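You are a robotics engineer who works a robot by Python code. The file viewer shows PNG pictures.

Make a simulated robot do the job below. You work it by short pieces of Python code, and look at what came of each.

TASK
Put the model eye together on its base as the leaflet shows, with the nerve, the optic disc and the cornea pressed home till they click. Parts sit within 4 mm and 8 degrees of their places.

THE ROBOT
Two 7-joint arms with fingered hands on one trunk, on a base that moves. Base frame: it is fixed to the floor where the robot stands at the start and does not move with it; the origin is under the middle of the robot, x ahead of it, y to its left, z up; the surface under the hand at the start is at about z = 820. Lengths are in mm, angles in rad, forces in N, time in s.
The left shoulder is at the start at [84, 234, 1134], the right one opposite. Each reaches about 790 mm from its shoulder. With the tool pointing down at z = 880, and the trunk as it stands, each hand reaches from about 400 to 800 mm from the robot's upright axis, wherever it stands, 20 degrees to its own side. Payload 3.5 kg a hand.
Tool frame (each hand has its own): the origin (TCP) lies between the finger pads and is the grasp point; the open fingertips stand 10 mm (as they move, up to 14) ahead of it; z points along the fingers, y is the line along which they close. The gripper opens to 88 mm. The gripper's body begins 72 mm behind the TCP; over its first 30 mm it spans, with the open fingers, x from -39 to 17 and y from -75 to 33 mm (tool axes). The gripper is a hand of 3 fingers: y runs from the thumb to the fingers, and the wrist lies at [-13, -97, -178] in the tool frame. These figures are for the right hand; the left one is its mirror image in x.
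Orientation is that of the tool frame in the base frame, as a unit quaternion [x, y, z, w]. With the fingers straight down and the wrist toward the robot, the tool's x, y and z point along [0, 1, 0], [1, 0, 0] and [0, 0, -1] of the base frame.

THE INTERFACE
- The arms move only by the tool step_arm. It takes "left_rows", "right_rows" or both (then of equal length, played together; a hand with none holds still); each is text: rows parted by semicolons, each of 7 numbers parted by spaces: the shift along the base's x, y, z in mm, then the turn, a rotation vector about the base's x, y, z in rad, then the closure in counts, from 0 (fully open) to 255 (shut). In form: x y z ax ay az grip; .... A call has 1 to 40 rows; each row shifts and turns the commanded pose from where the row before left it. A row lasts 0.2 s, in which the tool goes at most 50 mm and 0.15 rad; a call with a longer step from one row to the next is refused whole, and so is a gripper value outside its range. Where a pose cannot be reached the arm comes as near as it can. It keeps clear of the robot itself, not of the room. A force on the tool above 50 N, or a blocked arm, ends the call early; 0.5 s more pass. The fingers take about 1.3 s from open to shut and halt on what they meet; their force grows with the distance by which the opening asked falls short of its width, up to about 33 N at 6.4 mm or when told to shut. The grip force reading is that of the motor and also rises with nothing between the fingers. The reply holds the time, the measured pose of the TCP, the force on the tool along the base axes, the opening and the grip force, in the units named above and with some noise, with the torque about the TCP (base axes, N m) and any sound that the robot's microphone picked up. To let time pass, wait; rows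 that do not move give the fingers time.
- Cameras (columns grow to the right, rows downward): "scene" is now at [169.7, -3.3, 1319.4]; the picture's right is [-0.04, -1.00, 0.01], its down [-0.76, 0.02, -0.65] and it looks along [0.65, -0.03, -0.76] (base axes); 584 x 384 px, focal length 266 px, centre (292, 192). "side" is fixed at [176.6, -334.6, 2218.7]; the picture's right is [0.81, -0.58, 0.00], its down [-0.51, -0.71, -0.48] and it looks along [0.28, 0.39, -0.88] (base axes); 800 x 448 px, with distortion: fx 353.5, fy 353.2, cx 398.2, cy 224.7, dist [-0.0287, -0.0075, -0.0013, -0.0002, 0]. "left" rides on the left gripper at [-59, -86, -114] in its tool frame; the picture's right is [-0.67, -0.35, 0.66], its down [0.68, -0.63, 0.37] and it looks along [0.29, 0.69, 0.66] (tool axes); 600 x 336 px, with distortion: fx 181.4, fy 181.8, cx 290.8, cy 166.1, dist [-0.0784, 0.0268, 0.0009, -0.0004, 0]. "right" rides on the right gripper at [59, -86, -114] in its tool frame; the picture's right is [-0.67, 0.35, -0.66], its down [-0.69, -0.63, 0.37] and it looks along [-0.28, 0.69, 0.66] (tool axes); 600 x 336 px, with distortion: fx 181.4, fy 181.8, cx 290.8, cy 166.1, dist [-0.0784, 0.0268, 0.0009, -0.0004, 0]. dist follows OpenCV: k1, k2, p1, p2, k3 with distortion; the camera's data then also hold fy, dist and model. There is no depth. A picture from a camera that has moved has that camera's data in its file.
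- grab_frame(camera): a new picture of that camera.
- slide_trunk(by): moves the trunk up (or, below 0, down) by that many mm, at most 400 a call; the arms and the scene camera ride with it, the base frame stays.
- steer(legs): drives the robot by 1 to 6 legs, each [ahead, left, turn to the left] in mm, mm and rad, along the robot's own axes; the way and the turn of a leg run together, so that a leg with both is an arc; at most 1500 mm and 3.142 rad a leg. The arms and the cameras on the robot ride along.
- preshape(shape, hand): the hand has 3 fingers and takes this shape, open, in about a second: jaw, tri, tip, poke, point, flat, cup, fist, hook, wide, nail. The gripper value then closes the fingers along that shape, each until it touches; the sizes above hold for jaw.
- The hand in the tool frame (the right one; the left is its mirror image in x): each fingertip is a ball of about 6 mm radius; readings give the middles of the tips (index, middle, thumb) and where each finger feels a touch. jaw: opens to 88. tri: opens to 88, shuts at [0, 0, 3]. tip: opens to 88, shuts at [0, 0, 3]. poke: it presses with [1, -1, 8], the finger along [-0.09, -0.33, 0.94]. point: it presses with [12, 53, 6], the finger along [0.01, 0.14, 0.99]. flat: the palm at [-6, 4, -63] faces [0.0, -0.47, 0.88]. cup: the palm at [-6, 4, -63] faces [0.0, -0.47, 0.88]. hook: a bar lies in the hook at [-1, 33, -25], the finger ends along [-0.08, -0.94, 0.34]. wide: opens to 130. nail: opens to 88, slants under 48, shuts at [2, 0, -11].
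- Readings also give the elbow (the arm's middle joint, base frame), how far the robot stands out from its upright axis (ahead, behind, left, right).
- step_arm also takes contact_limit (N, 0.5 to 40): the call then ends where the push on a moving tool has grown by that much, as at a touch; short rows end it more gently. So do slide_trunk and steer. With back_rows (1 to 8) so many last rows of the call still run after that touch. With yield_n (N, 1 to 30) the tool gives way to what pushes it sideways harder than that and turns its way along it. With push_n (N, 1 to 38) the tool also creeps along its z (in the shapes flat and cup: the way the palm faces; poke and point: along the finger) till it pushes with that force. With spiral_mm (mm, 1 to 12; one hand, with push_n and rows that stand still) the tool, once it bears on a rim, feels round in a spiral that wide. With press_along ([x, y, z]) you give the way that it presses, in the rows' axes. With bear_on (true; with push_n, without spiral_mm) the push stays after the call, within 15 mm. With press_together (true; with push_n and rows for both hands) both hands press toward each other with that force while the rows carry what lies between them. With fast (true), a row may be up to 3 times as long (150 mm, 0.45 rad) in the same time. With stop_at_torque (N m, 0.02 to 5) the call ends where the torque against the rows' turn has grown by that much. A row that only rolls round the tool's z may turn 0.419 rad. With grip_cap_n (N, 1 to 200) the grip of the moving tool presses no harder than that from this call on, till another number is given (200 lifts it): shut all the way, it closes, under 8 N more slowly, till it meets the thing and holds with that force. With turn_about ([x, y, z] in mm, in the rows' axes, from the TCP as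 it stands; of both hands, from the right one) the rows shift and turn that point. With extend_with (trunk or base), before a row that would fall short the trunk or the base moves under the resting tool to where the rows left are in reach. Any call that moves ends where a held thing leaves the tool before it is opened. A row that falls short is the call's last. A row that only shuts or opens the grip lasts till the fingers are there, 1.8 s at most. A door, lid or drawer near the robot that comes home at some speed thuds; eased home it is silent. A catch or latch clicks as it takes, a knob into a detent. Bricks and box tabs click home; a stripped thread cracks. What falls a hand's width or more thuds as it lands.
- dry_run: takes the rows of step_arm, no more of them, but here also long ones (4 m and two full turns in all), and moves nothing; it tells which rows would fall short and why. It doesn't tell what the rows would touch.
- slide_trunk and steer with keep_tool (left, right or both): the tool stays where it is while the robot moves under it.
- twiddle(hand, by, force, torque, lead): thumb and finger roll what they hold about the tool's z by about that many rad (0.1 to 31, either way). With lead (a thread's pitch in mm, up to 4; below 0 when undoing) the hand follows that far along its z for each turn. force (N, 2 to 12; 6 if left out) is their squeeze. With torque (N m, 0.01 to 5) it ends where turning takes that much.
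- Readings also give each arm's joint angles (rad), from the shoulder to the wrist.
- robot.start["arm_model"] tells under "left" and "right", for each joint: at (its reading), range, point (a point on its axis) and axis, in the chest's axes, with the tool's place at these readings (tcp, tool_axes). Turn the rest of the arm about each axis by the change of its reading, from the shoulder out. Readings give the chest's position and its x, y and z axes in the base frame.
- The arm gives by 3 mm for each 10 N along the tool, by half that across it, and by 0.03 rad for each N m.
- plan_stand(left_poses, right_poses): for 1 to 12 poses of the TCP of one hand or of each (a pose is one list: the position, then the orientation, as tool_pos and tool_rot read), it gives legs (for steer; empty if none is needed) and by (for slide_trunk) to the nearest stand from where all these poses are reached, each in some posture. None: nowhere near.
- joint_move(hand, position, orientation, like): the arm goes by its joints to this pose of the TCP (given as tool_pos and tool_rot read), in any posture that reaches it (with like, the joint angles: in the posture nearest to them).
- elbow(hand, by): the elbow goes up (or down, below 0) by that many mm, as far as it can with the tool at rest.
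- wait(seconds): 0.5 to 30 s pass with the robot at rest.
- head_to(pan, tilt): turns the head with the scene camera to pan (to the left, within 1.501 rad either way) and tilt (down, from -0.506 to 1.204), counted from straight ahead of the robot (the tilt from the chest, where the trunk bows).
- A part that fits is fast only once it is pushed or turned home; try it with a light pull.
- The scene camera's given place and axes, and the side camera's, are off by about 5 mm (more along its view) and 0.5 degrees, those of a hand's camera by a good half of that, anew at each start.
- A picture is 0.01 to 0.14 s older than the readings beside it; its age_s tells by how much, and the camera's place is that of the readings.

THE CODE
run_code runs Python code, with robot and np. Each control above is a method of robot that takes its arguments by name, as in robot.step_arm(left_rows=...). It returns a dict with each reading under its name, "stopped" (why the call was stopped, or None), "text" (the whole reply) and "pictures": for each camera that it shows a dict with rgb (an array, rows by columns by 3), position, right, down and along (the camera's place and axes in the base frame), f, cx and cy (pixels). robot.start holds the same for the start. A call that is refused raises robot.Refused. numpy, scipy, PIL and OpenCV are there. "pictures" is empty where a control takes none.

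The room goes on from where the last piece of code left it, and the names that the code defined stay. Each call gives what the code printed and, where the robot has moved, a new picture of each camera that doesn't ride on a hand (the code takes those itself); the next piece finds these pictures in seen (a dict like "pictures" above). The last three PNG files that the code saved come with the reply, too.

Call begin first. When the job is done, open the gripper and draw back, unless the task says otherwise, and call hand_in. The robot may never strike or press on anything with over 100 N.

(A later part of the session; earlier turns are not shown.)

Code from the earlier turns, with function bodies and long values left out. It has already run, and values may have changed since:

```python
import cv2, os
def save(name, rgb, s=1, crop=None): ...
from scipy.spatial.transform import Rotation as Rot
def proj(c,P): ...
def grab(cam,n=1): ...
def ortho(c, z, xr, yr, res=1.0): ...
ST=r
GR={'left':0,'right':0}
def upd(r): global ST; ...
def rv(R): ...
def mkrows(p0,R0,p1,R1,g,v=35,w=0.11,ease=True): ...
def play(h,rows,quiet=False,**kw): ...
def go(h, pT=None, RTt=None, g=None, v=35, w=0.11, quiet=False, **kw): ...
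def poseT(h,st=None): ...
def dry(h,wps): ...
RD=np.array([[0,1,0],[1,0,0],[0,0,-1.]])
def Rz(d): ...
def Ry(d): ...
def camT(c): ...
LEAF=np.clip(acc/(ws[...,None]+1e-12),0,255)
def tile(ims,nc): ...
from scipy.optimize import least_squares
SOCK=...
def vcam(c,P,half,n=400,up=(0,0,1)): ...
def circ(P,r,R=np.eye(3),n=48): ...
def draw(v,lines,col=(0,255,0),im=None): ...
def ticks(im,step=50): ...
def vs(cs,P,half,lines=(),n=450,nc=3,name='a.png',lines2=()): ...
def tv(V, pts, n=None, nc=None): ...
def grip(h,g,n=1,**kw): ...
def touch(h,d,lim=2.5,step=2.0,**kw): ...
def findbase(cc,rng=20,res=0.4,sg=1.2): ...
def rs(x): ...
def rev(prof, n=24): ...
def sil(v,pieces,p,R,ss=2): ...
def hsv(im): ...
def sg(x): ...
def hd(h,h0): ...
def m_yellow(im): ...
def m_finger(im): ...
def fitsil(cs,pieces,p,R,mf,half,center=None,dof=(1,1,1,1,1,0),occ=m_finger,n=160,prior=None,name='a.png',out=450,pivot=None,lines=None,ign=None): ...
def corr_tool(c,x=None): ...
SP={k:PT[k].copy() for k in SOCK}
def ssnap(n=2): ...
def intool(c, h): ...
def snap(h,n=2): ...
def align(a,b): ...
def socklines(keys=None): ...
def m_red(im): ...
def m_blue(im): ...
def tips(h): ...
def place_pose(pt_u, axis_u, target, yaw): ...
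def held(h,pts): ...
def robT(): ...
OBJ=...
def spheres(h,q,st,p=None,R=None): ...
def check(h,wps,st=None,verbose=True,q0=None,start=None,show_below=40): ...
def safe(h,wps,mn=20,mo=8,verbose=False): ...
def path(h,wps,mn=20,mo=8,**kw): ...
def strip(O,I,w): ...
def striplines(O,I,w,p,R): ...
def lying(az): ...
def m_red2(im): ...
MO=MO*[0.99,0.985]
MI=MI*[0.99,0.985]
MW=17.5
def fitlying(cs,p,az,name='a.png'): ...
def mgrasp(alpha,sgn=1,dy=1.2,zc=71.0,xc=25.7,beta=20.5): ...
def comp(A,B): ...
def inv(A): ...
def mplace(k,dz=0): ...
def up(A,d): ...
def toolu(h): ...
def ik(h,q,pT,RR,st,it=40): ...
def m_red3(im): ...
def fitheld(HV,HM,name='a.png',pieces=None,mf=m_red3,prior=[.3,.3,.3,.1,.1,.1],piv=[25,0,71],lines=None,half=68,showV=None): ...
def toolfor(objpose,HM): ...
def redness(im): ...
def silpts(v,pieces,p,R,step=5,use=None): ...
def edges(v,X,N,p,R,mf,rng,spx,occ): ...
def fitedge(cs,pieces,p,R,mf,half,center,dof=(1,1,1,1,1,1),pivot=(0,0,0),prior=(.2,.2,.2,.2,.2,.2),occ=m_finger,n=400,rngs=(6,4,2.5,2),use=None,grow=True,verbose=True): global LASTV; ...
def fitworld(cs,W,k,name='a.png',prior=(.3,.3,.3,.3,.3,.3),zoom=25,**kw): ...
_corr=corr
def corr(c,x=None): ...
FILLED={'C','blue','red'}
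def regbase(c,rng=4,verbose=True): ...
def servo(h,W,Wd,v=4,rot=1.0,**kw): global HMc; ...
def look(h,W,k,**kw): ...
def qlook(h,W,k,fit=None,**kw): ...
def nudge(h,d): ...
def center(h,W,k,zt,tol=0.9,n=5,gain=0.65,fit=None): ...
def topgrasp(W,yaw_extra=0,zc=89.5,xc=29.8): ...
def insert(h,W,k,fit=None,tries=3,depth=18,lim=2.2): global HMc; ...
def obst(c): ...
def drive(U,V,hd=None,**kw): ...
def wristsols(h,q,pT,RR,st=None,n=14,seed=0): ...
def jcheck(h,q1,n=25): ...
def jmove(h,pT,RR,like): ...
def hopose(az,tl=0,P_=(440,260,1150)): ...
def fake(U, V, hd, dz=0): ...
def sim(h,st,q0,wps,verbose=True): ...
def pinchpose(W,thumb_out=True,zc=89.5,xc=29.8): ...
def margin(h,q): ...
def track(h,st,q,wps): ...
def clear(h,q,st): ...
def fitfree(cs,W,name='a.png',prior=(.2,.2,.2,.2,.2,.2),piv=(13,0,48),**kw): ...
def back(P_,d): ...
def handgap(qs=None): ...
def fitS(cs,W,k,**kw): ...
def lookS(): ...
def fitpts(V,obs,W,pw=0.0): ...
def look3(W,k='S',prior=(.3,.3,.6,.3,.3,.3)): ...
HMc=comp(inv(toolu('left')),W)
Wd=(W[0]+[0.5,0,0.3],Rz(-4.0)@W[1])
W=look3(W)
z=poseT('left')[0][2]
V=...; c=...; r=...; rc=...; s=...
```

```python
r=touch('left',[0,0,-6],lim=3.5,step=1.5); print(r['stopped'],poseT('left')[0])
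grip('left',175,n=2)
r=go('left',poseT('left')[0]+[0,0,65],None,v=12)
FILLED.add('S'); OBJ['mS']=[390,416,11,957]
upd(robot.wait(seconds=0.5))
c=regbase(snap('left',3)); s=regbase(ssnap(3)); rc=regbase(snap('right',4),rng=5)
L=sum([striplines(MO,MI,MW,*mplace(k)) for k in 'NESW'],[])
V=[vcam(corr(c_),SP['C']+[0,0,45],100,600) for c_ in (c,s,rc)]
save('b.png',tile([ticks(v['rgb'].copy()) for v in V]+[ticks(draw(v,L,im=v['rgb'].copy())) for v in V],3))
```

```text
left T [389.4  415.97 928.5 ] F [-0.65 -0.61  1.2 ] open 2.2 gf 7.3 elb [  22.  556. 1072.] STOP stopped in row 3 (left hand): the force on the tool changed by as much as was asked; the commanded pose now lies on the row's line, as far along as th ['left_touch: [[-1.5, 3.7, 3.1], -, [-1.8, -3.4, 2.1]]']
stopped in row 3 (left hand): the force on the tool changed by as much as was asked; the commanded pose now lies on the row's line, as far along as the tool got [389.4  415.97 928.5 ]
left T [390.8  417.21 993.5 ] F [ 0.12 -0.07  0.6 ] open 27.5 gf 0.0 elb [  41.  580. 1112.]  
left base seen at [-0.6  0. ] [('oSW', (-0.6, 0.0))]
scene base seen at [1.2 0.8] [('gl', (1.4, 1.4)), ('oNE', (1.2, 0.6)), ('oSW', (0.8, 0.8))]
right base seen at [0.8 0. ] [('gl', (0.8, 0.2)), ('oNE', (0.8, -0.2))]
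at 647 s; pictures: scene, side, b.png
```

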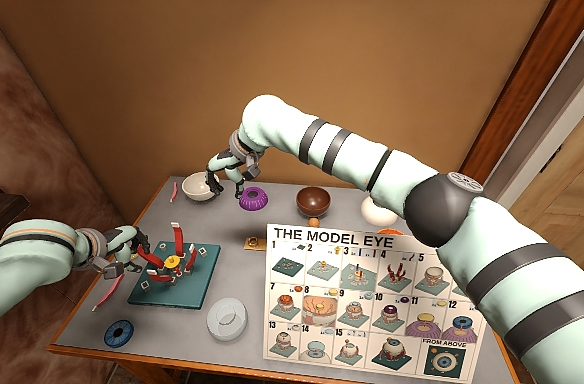

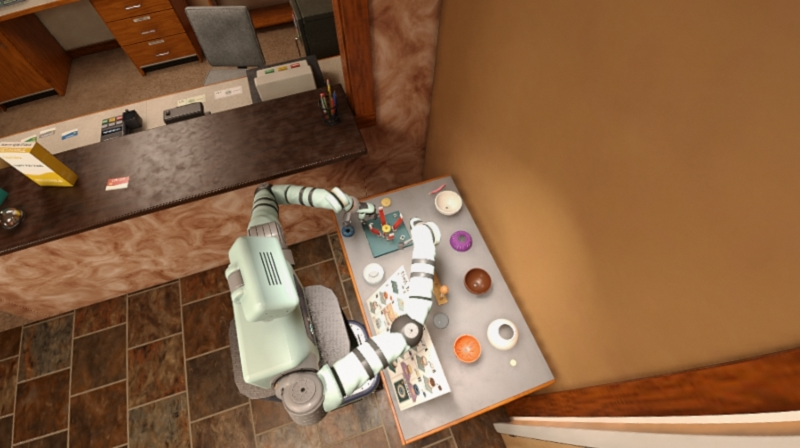

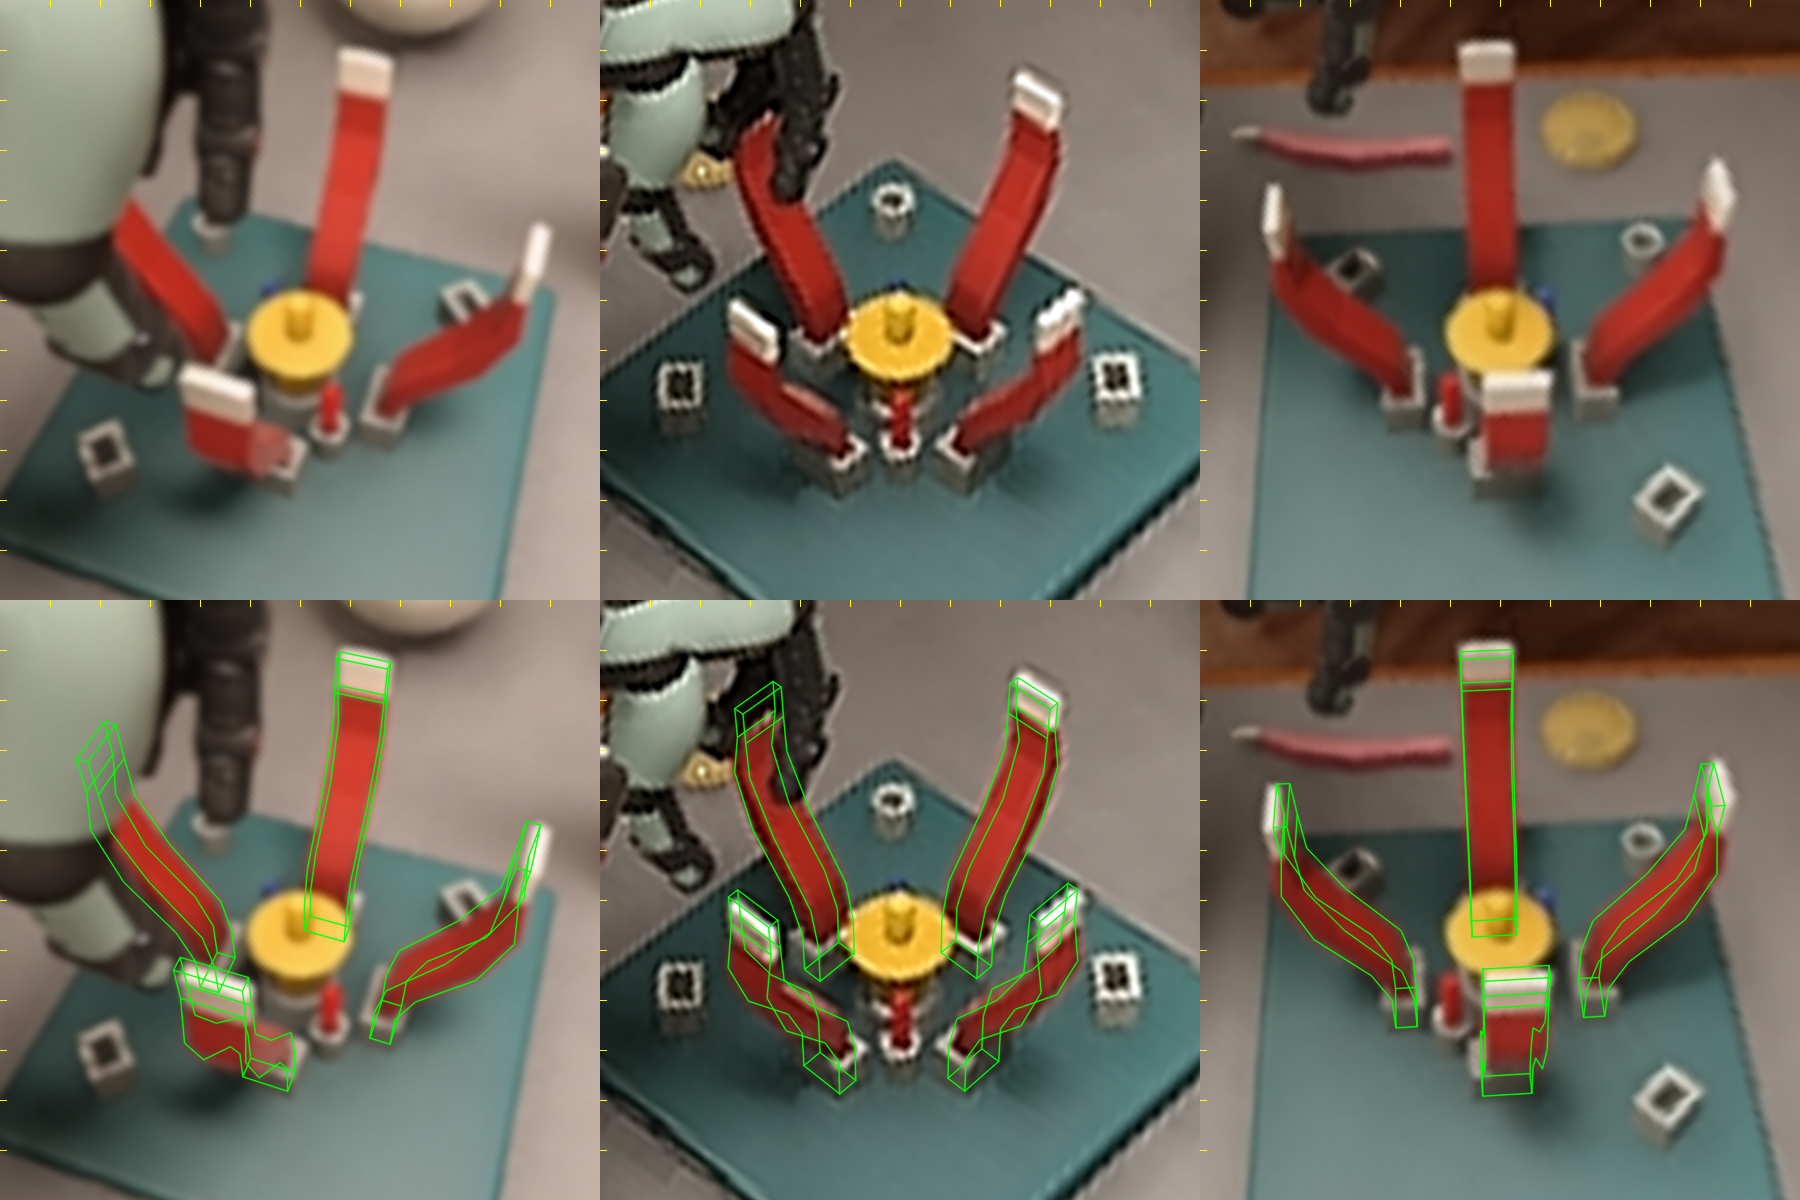

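```python
print(LEAF.shape); save('a.png',LEAF)
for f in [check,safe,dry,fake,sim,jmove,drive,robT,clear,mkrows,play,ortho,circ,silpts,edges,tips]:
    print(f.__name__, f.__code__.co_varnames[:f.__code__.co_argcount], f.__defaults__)
print(OBJ)
```

```text
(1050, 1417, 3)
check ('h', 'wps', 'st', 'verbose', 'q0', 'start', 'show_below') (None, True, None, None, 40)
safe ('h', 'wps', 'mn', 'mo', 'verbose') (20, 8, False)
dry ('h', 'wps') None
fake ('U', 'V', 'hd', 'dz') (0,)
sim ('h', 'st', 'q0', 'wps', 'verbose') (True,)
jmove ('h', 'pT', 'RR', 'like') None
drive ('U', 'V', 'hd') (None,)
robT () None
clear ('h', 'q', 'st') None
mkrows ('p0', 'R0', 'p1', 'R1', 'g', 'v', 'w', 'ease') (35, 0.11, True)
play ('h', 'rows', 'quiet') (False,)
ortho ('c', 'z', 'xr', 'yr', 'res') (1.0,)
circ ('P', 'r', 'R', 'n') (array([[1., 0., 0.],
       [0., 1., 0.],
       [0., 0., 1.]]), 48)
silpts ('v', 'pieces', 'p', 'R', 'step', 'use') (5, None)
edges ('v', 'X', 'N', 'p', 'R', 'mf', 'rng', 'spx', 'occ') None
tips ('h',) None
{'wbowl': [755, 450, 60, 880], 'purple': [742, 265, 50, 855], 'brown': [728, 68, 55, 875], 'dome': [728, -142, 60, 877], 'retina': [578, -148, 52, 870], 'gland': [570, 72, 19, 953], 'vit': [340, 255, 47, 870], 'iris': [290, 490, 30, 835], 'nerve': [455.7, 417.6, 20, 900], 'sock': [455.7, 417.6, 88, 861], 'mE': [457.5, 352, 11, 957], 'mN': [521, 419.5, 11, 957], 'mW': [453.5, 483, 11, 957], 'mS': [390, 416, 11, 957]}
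at 647 s; pictures: a.png
```

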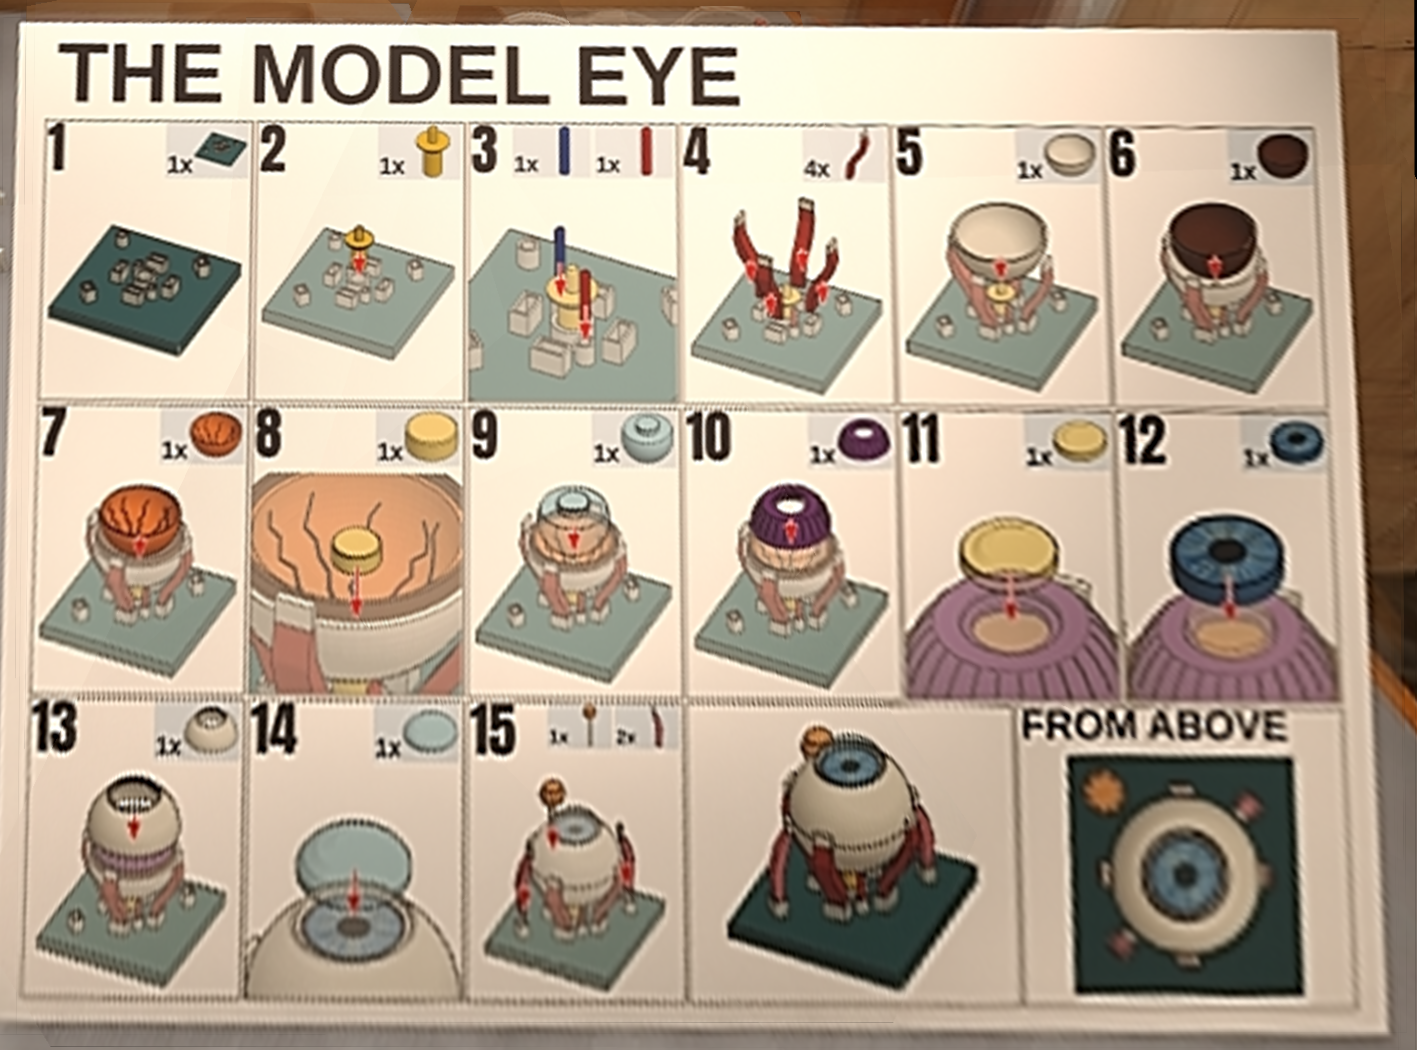

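```python
r=path('right',[(np.array([500,200,1240.]),Rz(65)@RD),(np.array([470,60,1270.]),Rz(50)@RD)],mn=40)
r=path('left',[(np.array([400,417,1060.]),RD)])
upd(robot.preshape(shape='wide',hand='left')); GR['left']=0
print(ST['left_fingertips'],ST['left_opening'])
WT={}
for g in (10,20,30,45,60,80,0):
    grip('left',g,n=2); WT[g]=ST['left_fingertips']; print(g,ST['left_fingertips'],ST['left_opening'])
print(ST['chest'] if 'chest' in ST else [k for k in ST if 'left' not in k and 'right' not in k])
for yaw in (-20,0,20):
    dry('left',[(np.array([640,440,1060.]),Rz(yaw)@RD),(np.array([755,450,960.]),Rz(yaw)@RD),(np.array([755,450,880.]),Rz(yaw)@RD)])
```

```text
right T [ 471.29   64.07 1272.  ] F [-0.65  0.43  1.  ] open 32.6 gf 0.0 elb [ 336. -279. 1354.]  
left T [ 398.77  416.01 1058.1 ] F [-0.48 -0.14  0.3 ] open 27.5 gf 0.1 elb [  78.  600. 1171.]  
[[-4.3, 70.4, -11.2], [9.2, 65.6, -8.3], [0.4, -69.2, -10.3]] 125.7
10 [[-4.7, 68.7, -9.7], [8.9, 68.6, -9.2], [-0.4, -68.2, -11.1]] 125.4
20 [[-4.6, 64.5, -6.2], [8.8, 66.4, -6.4], [-0.5, -64.7, -7.6]] 121.2
30 [[-4.8, 59.0, -4.7], [9.2, 61.6, -5.0], [-0.6, -59.4, -3.2]] 113.6
45 [[-4.8, 59.0, -4.7], [9.2, 59.1, -2.8], [0.2, -58.3, -3.4]] 107.5
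60 [[-4.6, 54.2, -0.9], [8.5, 55.6, 0.5], [0.4, -55.7, -2.0]] 99.0
80 [[-5.5, 50.8, 2.0], [8.8, 50.3, 2.9], [0.0, -51.1, 0.7]] 82.7
0 [[-5.1, 69.9, -11.5], [9.0, 71.0, -11.7], [-0.6, -71.8, -12.9]] 128.7
['stopped', 'text', 'time', 'robot x, y, heading', 'stands out', 'chest position', 'chest axes', 'head pan, tilt', 'pictures']
at 662 s; pictures: scene, side
```

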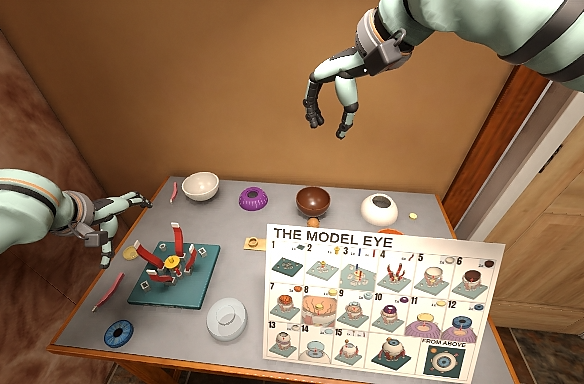

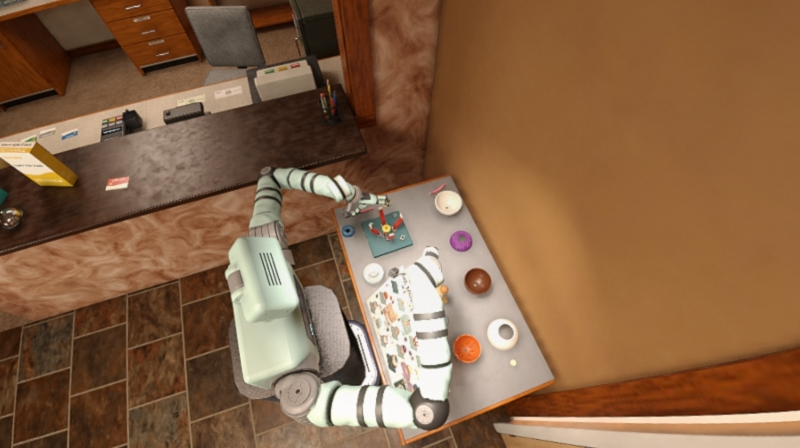

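```python
s=ssnap(4); rc=snap('right',4); c=snap('left',2)
p,R=poseT('left')
T_=[p+R@np.array(t) for t in ST['left_fingertips']]
V=vs([s,rc],p+[0,0,40],120,lines=[circ(t,6) for t in T_],n=700)
save('b.png',c['rgb'],2)
for yaw in (-20,0,20):
    print(yaw,dry('left',[(np.array([640,440,1060.]),Rz(yaw)@RD),(np.array([755,450,960.]),Rz(yaw)@RD),(np.array([755,450,875.]),Rz(yaw)@RD)]))
print(ST['chest position'],ST['trunk travel left (down, up)'])
```

```text
-20 {'stopped': None, 'text': 'left hand would fall short: row 2, 3 (row 2: the arm is stretched; short by 65.0 mm and 0.0 rad; the last pose is in reach with the trunk moved by -250.0 mm; with extend_with the robot looks for a place from which the rows are in reach)\nleft fingertips at the last pose, as now bent (base frame): [[906.0, 172.0, 888.0], [914.0, 183.0, 887.0], [795.0, 261.0, 889.0]]', 'left hand would fall short': 'row 2, 3 (row 2: the arm is stretched; short by 65.0 mm and 0.0 rad; the last pose is in reach with the trunk moved by -250.0 mm; with extend_with the robot looks for a place from which the rows are in reach)', 'left fingertips at the last pose, as now bent (base frame)': [[906.0, 172.0, 888.0], [914.0, 183.0, 887.0], [795.0, 261.0, 889.0]], 'pictures': {}}
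0 {'stopped': None, 'text': 'left hand would fall short: row 2, 3 (row 2: the arm is stretched; short by 42.0 mm and 0.0 rad; the last pose is in reach with the trunk moved by -200.0 mm; with extend_with the robot looks for a place from which the rows are in reach)\nleft fingertips at the last pose, as now bent (base frame): [[918.0, 193.0, 888.0], [922.0, 207.0, 887.0], [783.0, 239.0, 889.0]]', 'left hand would fall short': 'row 2, 3 (row 2: the arm is stretched; short by 42.0 mm and 0.0 rad; the last pose is in reach with the trunk moved by -200.0 mm; with extend_with the robot looks for a place from which the rows are in reach)', 'left fingertips at the last pose, as now bent (base frame)': [[918.0, 193.0, 888.0], [922.0, 207.0, 887.0], [783.0, 239.0, 889.0]], 'pictures': {}}
20 {'stopped': None, 'text': 'left hand would fall short: row 2, 3 (row 2: the arm is stretched; short by 35.0 mm and 0.0 rad; the last pose is in reach with the trunk moved by -200.0 mm; with extend_with the robot looks for a place from which the rows are in reach)\nleft fingertips at the last pose, as now bent (base frame): [[923.0, 218.0, 888.0], [922.0, 232.0, 887.0], [781.0, 214.0, 889.0]]', 'left hand would fall short': 'row 2, 3 (row 2: the arm is stretched; short by 35.0 mm and 0.0 rad; the last pose is in reach with the trunk moved by -200.0 mm; with extend_with the robot looks for a place from which the rows are in reach)', 'left fingertips at the last pose, as now bent (base frame)': [[923.0, 218.0, 888.0], [922.0, 232.0, 887.0], [781.0, 214.0, 889.0]], 'pictures': {}}
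[24.7, 66.2, 1248.1] [-323.0, 132.0]
at 662 s; pictures: scene, side, a.png, b.png
```

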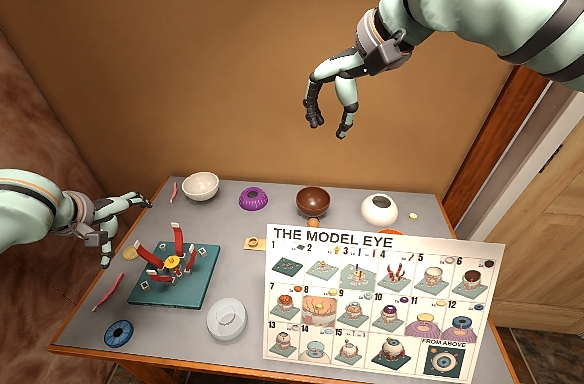

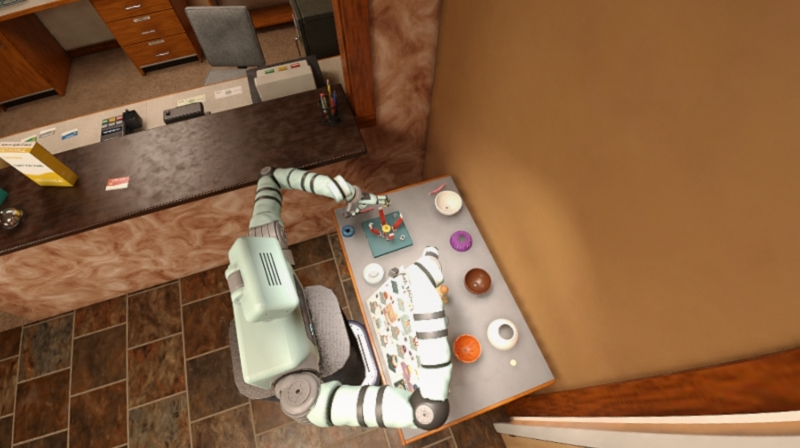

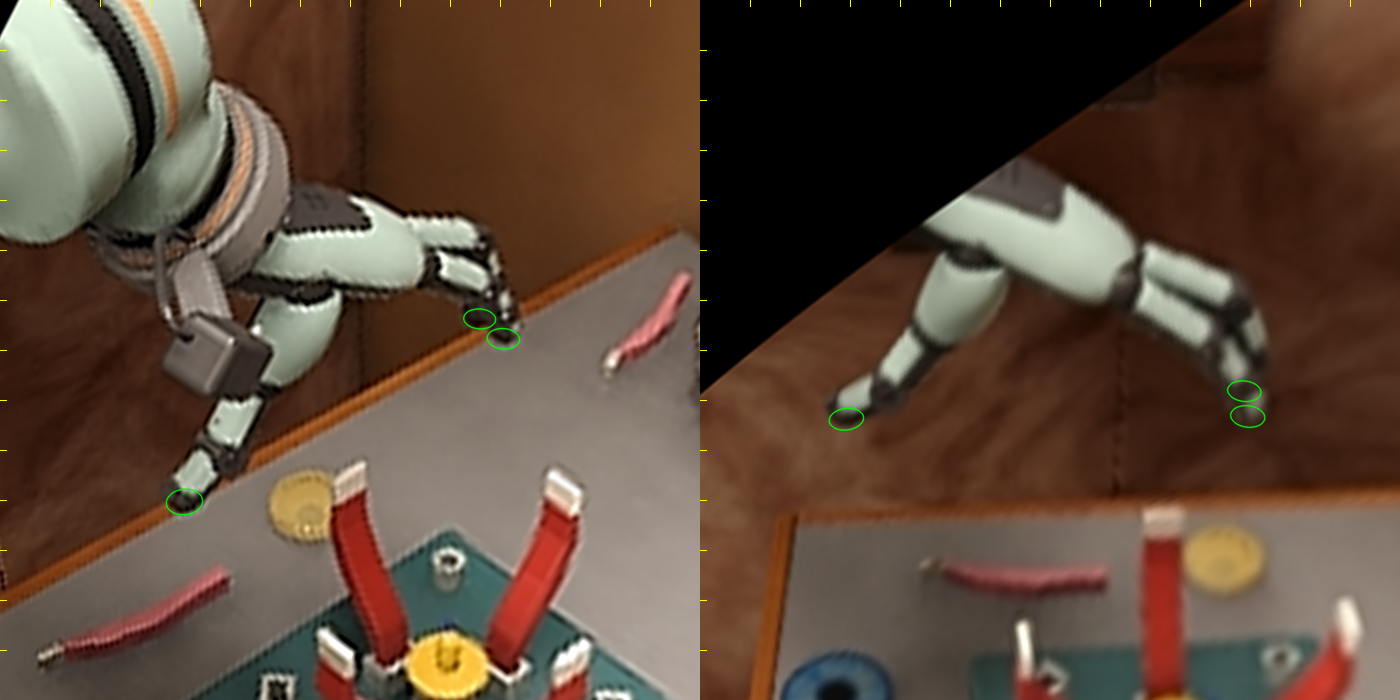

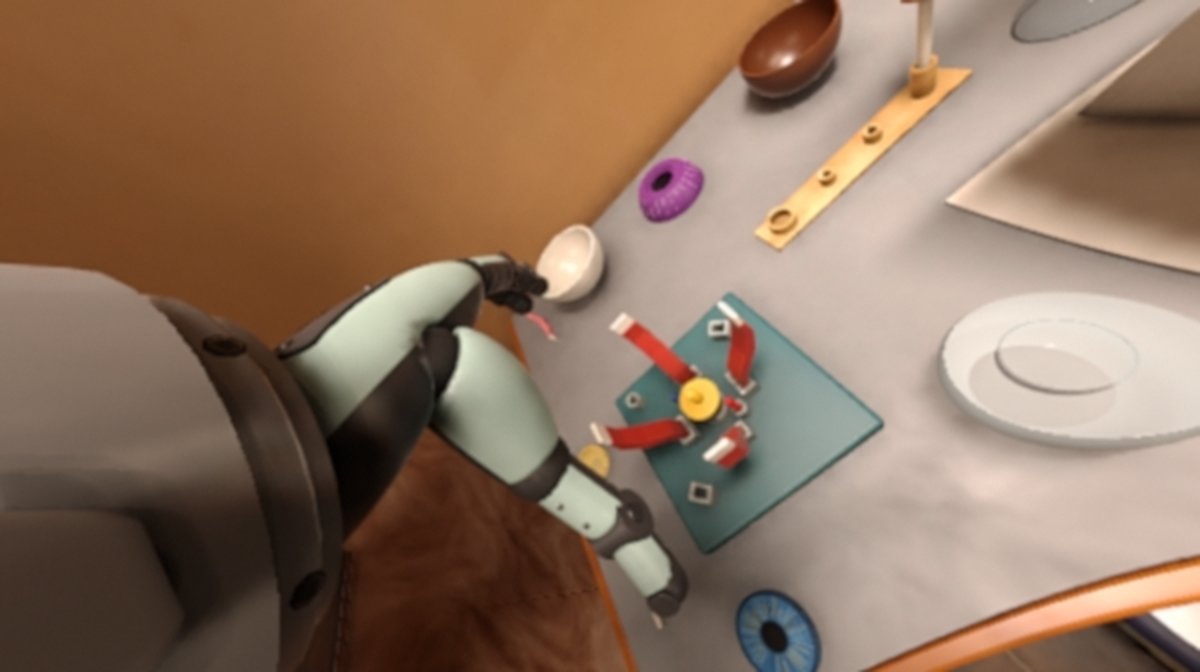

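```python
upd(robot.preshape(shape='jaw',hand='left')); GR['left']=0
grip('left',160,n=2)
def dr(h,wps):
    r=dry(h,wps); t=r['text'].split('\n')[0]; print(t[:260]); return 'short' not in t
WV=[]
for P,yaw in [((600,470,1030),0),((680,450,980),-10),((660,380,980),25)]:
    wp=[(np.array(P,float),Rz(yaw)@RD)]
    if dr('left',wp):
        path('left',wp); upd(robot.wait(seconds=0.5)); WV.append(snap('left',3))
WV.append(ssnap(3))
V=vs(WV,[755,450,860],85,n=450,nc=4)
```

```text
every row is in reach
left T [ 599.89  470.41 1030.8 ] F [-0.01 -0.32  0.3 ] open 32.6 gf 0.1 elb [ 228.  528. 1135.]  
every row is in reach
left T [681.05 448.96 982.4 ] F [0.11 0.34 0.3 ] open 32.6 gf 0.0 elb [ 300.  457. 1147.]  
every row is in reach
left T [660.02 381.58 982.2 ] F [-0.06  0.19 -0.6 ] open 32.6 gf 0.0 elb [ 291.  436. 1110.]
at 673 s; pictures: scene, side, a.png
```

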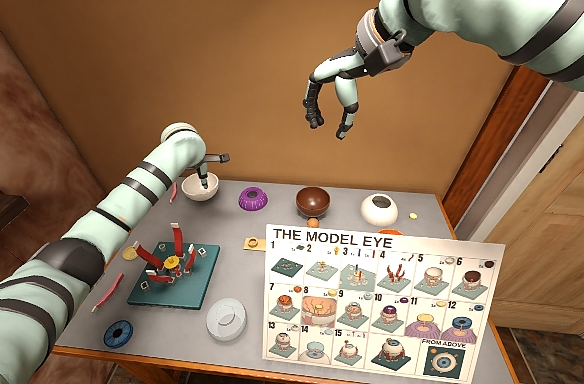

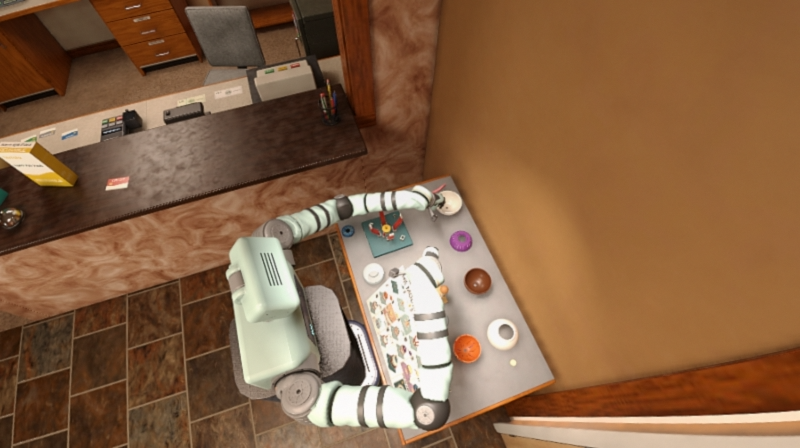

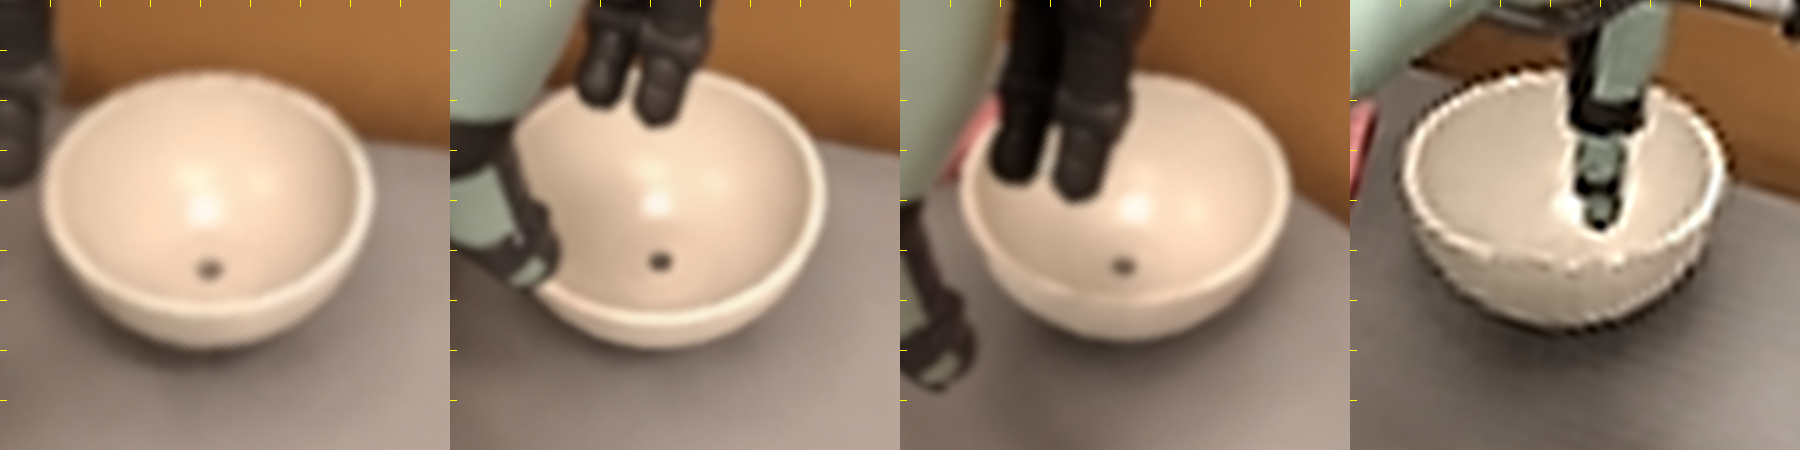

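```python
from scipy.ndimage import map_coordinates, gaussian_filter
def lum(im): return np.asarray(im,np.float32).mean(2)/255.
def ringedges(v,P,R,r,ch,pol,rng,arc=None,occ=None,n=72,thr=0.015):
    t=np.linspace(0,2*np.pi,n,endpoint=False); X=np.c_[r*np.cos(t),r*np.sin(t),0*t]
    u=proj(v,X@R.T+P); tg=np.roll(u,-1,0)-np.roll(u,1,0); N=np.c_[tg[:,1],-tg[:,0]]; N/=np.linalg.norm(N,axis=1)[:,None]
    N*=np.sign(((u-u.mean(0))*N).sum(1))[:,None]
    s=np.arange(-rng,rng+.01,0.5); Q=u[:,None]+s[None,:,None]*N[:,None]
    if ch.ndim==2: g=np.gradient(map_coordinates(ch,[Q[...,1],Q[...,0]],order=1,mode='nearest'),axis=1)*2; g=-g*pol if pol else np.abs(g)
    else: g=np.sqrt(sum(np.gradient(map_coordinates(ch[...,k],[Q[...,1],Q[...,0]],order=1,mode='nearest'),axis=1)**2 for k in range(3)))*2
    j=g.argmax(1); ok=(j>0)&(j<len(s)-1)&(g.max(1)>thr*0.2)
    H=ch.shape[0]; ok&=(u>3).all(1)&(u<H-3).all(1)
    if occ is not None: ok&=map_coordinates(occ,[Q[...,1],Q[...,0]],order=1,mode='nearest').max(1)<0.5
    if arc is not None:
        d=(v['position']-P)@R; az=np.cos(t)*d[0]+np.sin(t)*d[1]; az/=np.hypot(d[0],d[1]); ok&=(az>=arc[0])&(az<=arc[1])
    return t[ok],N[ok],Q[np.arange(n),j][ok]
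def fitrings(cs,rings,P,R=np.eye(3),half=85,dof=(1,1,1,0,0),freer=(),freez=(),rngs=(5,3,2),prior=(.1,.1,.1,.1,.1),occ=None,n=450,name='a.png',nc=4,verbose=True,extra=()):
    # rings: [r,z,channel fn,polarity(+1 inside higher),arc]
    P=np.array(P,float); V=[vcam(corr(c),P+R@[0,0,np.mean([g[1] for g in rings])],half,n) for c in cs]; mm=2*half/n
    sp=[]
    for c,v in zip(cs,V):
        cc=corr(c); a=proj(cc,P); sp.append(1/mm/np.sqrt(np.linalg.norm(proj(cc,P+v['right'])-a)*np.linalg.norm(proj(cc,P+v['down'])-a)))
    CH=[[gaussian_filter(g[2](v['rgb']),(s_*.3,s_*.3)+((0,) if g[2](v['rgb']).ndim==3 else ())) for g in rings] for v,s_ in zip(V,sp)]
    OC=[None if occ is None else np.asarray(occ(v['rgb']),np.float32) for v in V]
    idx=np.nonzero(dof)[0]; k=len(idx)
    def un(x):
        y=np.zeros(5); y[idx]=x[:k]; rr=[g[0] for g in rings]; zz=[g[1] for g in rings]
        for j,i in enumerate(freer): rr[i]+=x[k+j]
        for j,i in enumerate(freez): zz[i]+=x[k+len(freer)+j]
        return P+y[:3],Rot.from_rotvec(np.radians([y[3],y[4],0])).as_matrix()@R,rr,zz
    x=np.zeros(k+len(freer)+len(freez))
    for rg in rngs:
        p,Q,rr,zz=un(x)
        E=[(a,i)+ringedges(v,p+Q[:,2]*zz[i],Q,rr[i],CH[a][i],g[3],rg/mm,g[4] if len(g)>4 else None,OC[a]) for a,v in enumerate(V) for i,g in enumerate(rings)]
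        def res(x):
            p,Q,rr,zz=un(x)
            return np.concatenate([((proj(V[a],np.c_[rr[i]*np.cos(t),rr[i]*np.sin(t),zz[i]+0*t]@Q.T+p)-U)*N).sum(1)/sp[a] for a,i,t,N,U in E if len(t)]+[x[:k]*np.array(prior)[idx],x[k:]*0.1])
        sol=least_squares(res,x,loss='cauchy',f_scale=0.5); x=sol.x
    p,Q,rr,zz=un(x); ims=[]
    for a,v in enumerate(V):
        im=draw(v,[circ(p+Q[:,2]*z,r,Q) for r,z in zip(rr,zz)]+[l@Q.T+p for l in extra],im=v['rgb'].copy())
        for e in E:
            if e[0]==a:
                for u in e[4]: cv2.circle(im,tuple(int(round(b)) for b in u),1,(0,0,255),-1)
        ims.append(ticks(im))
    if name: save(name,tile(ims,min(nc,len(ims))))
    if verbose: print('ring fit',p,'tilt',np.degrees(Q[:2,2]),'r',np.round(rr,1),'z',np.round(zz,1),'med px',np.round(np.median(np.abs(sol.fun)),2),'n',sum(len(e[2]) for e in E))
    global LASTV; LASTV=V
    return p,Q,rr,zz
hole=tv(V,[(209,270),(660,262),(1124,266),None]); print(hole)
fit=fitrings(WV,[[60,0,lum,1],[55.5,0,lum,-1]],[hole[0],hole[1],876],freer=(0,1),dof=(1,1,1,1,1))
```

```text
[761.71 457.82 822.15   0.46]
ring fit [761.86 457.39 875.79] tilt [-0.   -0.15] r [60.8 55.5] z [0 0] med px 0.2 n 393
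at 673 s; pictures: a.png
```

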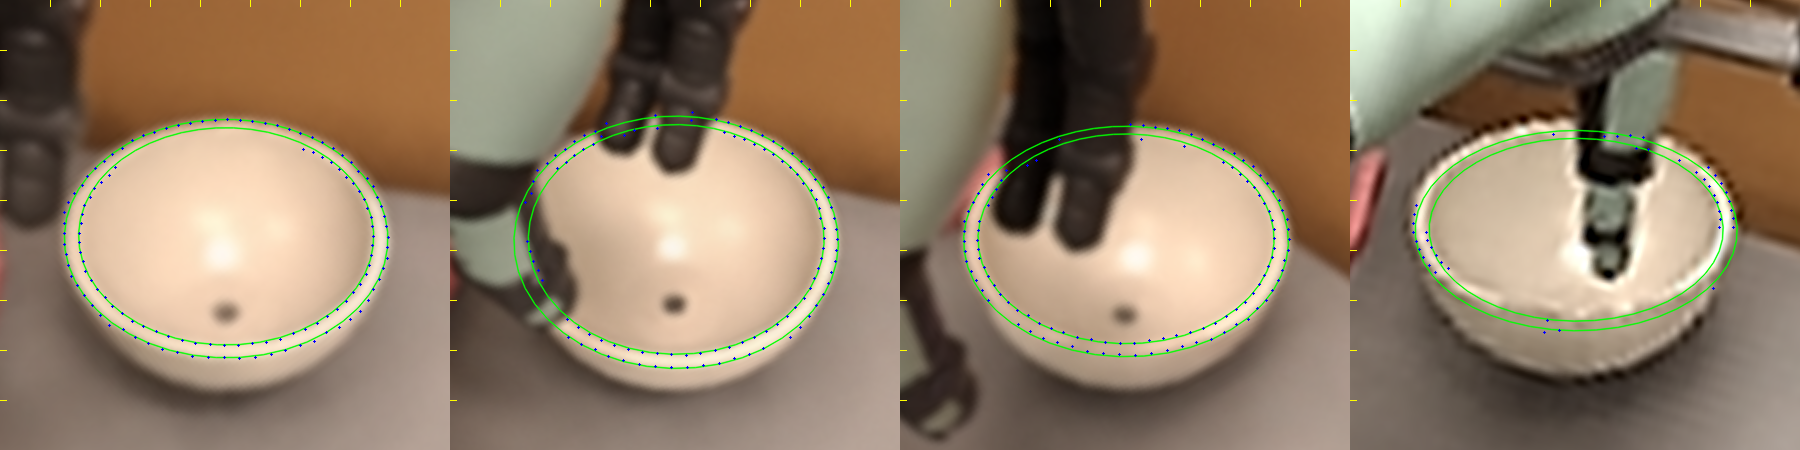

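```python
OBJ['wbowl']=[761.8,457.5,61,877]
def rimgrasp(Pc,rm,az,depth,slope=None):
    # Pc rim centre; tool y points at the centre along azimuth az
    a=np.degrees(np.arcsin(depth/rm)) if slope is None else slope
    R=Rz(az)@Ry(-a)@RD
    mid=np.array(Pc,float)+Rz(az)@[-np.sqrt(rm**2-depth**2),0,-depth]
    return mid-R@[0,0,3.0],R
WB=np.array([761.8,457.5,876.3])
G=rimgrasp(WB,58,14,10); print(G, G[1][:,1],G[1][:,2])
SKIP=set(['wbowl'])
wp=[back(G,60),G]
dr('left',wp); print(safe('left',wp,verbose=True))
```

```text
(array([705.86, 443.55, 869.26]), array([[-0.24,  0.96,  0.17],
       [ 0.97,  0.24,  0.04],
       [ 0.  ,  0.17, -0.99]])) [0.96 0.24 0.17] [ 0.17  0.04 -0.99]
every row is in reach
[696. 441. 928.] ik 0.000 {} elb [ 283.  452. 1109.] q [ 0.85  0.67 -0.51  0.96  0.75 -0.98  0.85]
[706. 444. 869.] ik 0.000 {'mN': (30, 'wrist'), 'ftable': (35, 'finger')} elb [ 301.  416. 1107.] q [ 0.92  0.56 -0.57  0.62  0.69 -0.7   0.7 ]
True
at 673 s; pictures: scene, side
```

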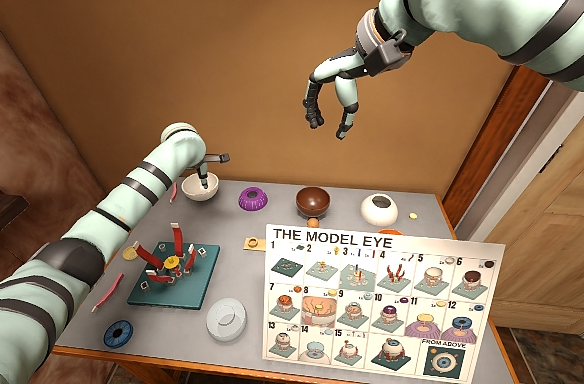

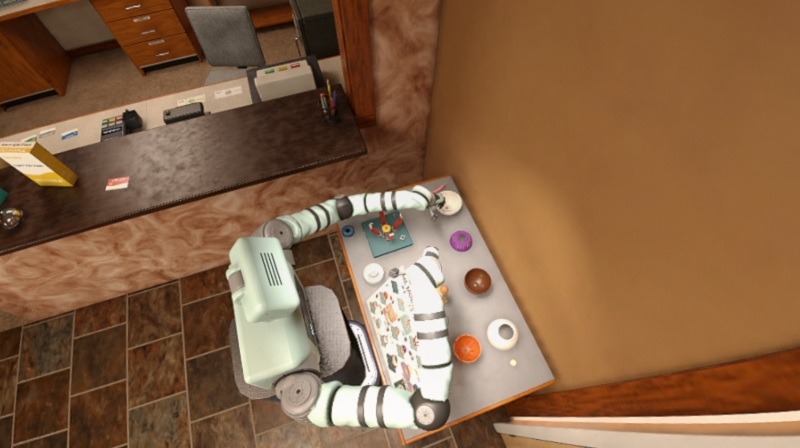

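```python
path('left',[back(G,50)],v=25)
r=go('left',*back(G,15),v=10)
r=go('left',*G,v=4,contact_limit=3)
upd(robot.wait(seconds=0.5)); print(poseT('left')[0]-G[0])
c=snap('left',3); s=ssnap(2)
V=vs([c,s],WB+[-25,-6,-5],70,lines=[circ(WB,60),circ(WB,56)],n=600)
```

```text
left T [697.71 442.29 916.8 ] F [-0.37  0.2   0.6 ] open 32.6 gf 0.0 elb [ 287.  448. 1110.]  
left T [703.51 441.7  883.4 ] F [-0.28  0.23 -0.7 ] open 32.6 gf 0.0 elb [ 296.  426. 1106.]  
left T [706.58 444.38 871.7 ] F [ 0.23 -0.77 -0.8 ] open 32.6 gf 0.1 elb [ 303.  418. 1106.]  
[0.69 0.92 2.44]
at 678 s; pictures: scene, side, a.png
```

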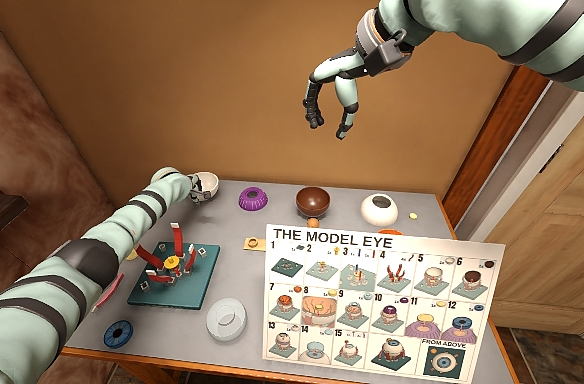

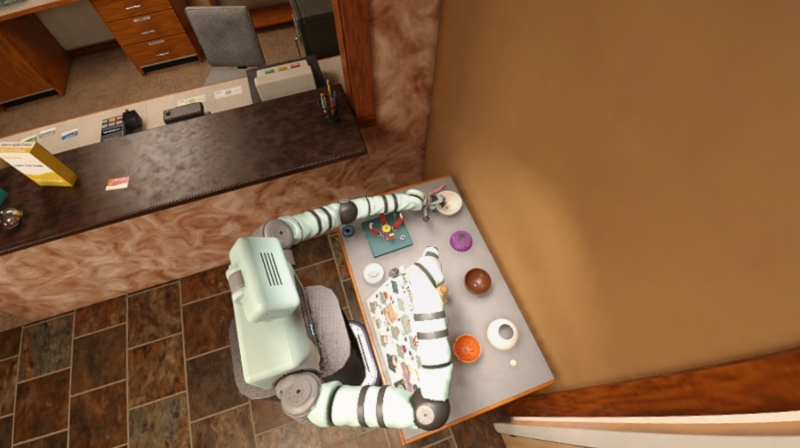

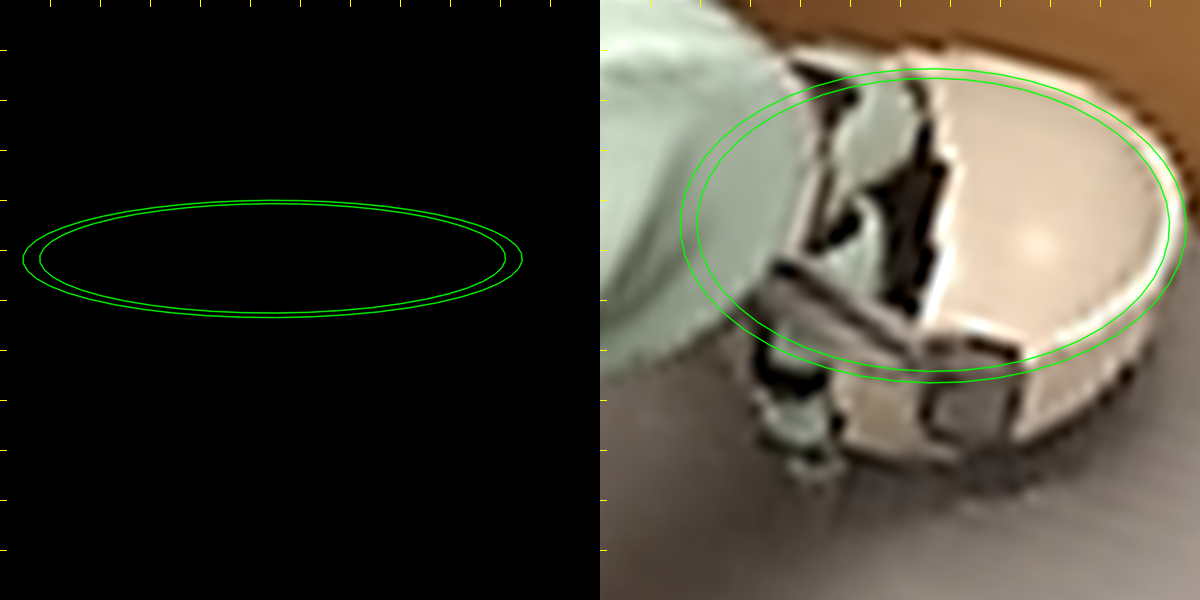

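```python
print(c['position'],corr(c)['position'],c['tool'][0]); 
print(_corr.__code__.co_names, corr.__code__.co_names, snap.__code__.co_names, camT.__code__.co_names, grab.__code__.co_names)
save('a.png',c['rgb'],2)
```

```text
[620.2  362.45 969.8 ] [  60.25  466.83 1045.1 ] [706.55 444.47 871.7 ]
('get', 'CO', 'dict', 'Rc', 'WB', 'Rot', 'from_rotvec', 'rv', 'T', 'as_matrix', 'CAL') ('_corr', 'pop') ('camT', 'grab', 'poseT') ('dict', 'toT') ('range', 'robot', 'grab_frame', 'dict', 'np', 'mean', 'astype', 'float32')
at 678 s; pictures: a.png
```

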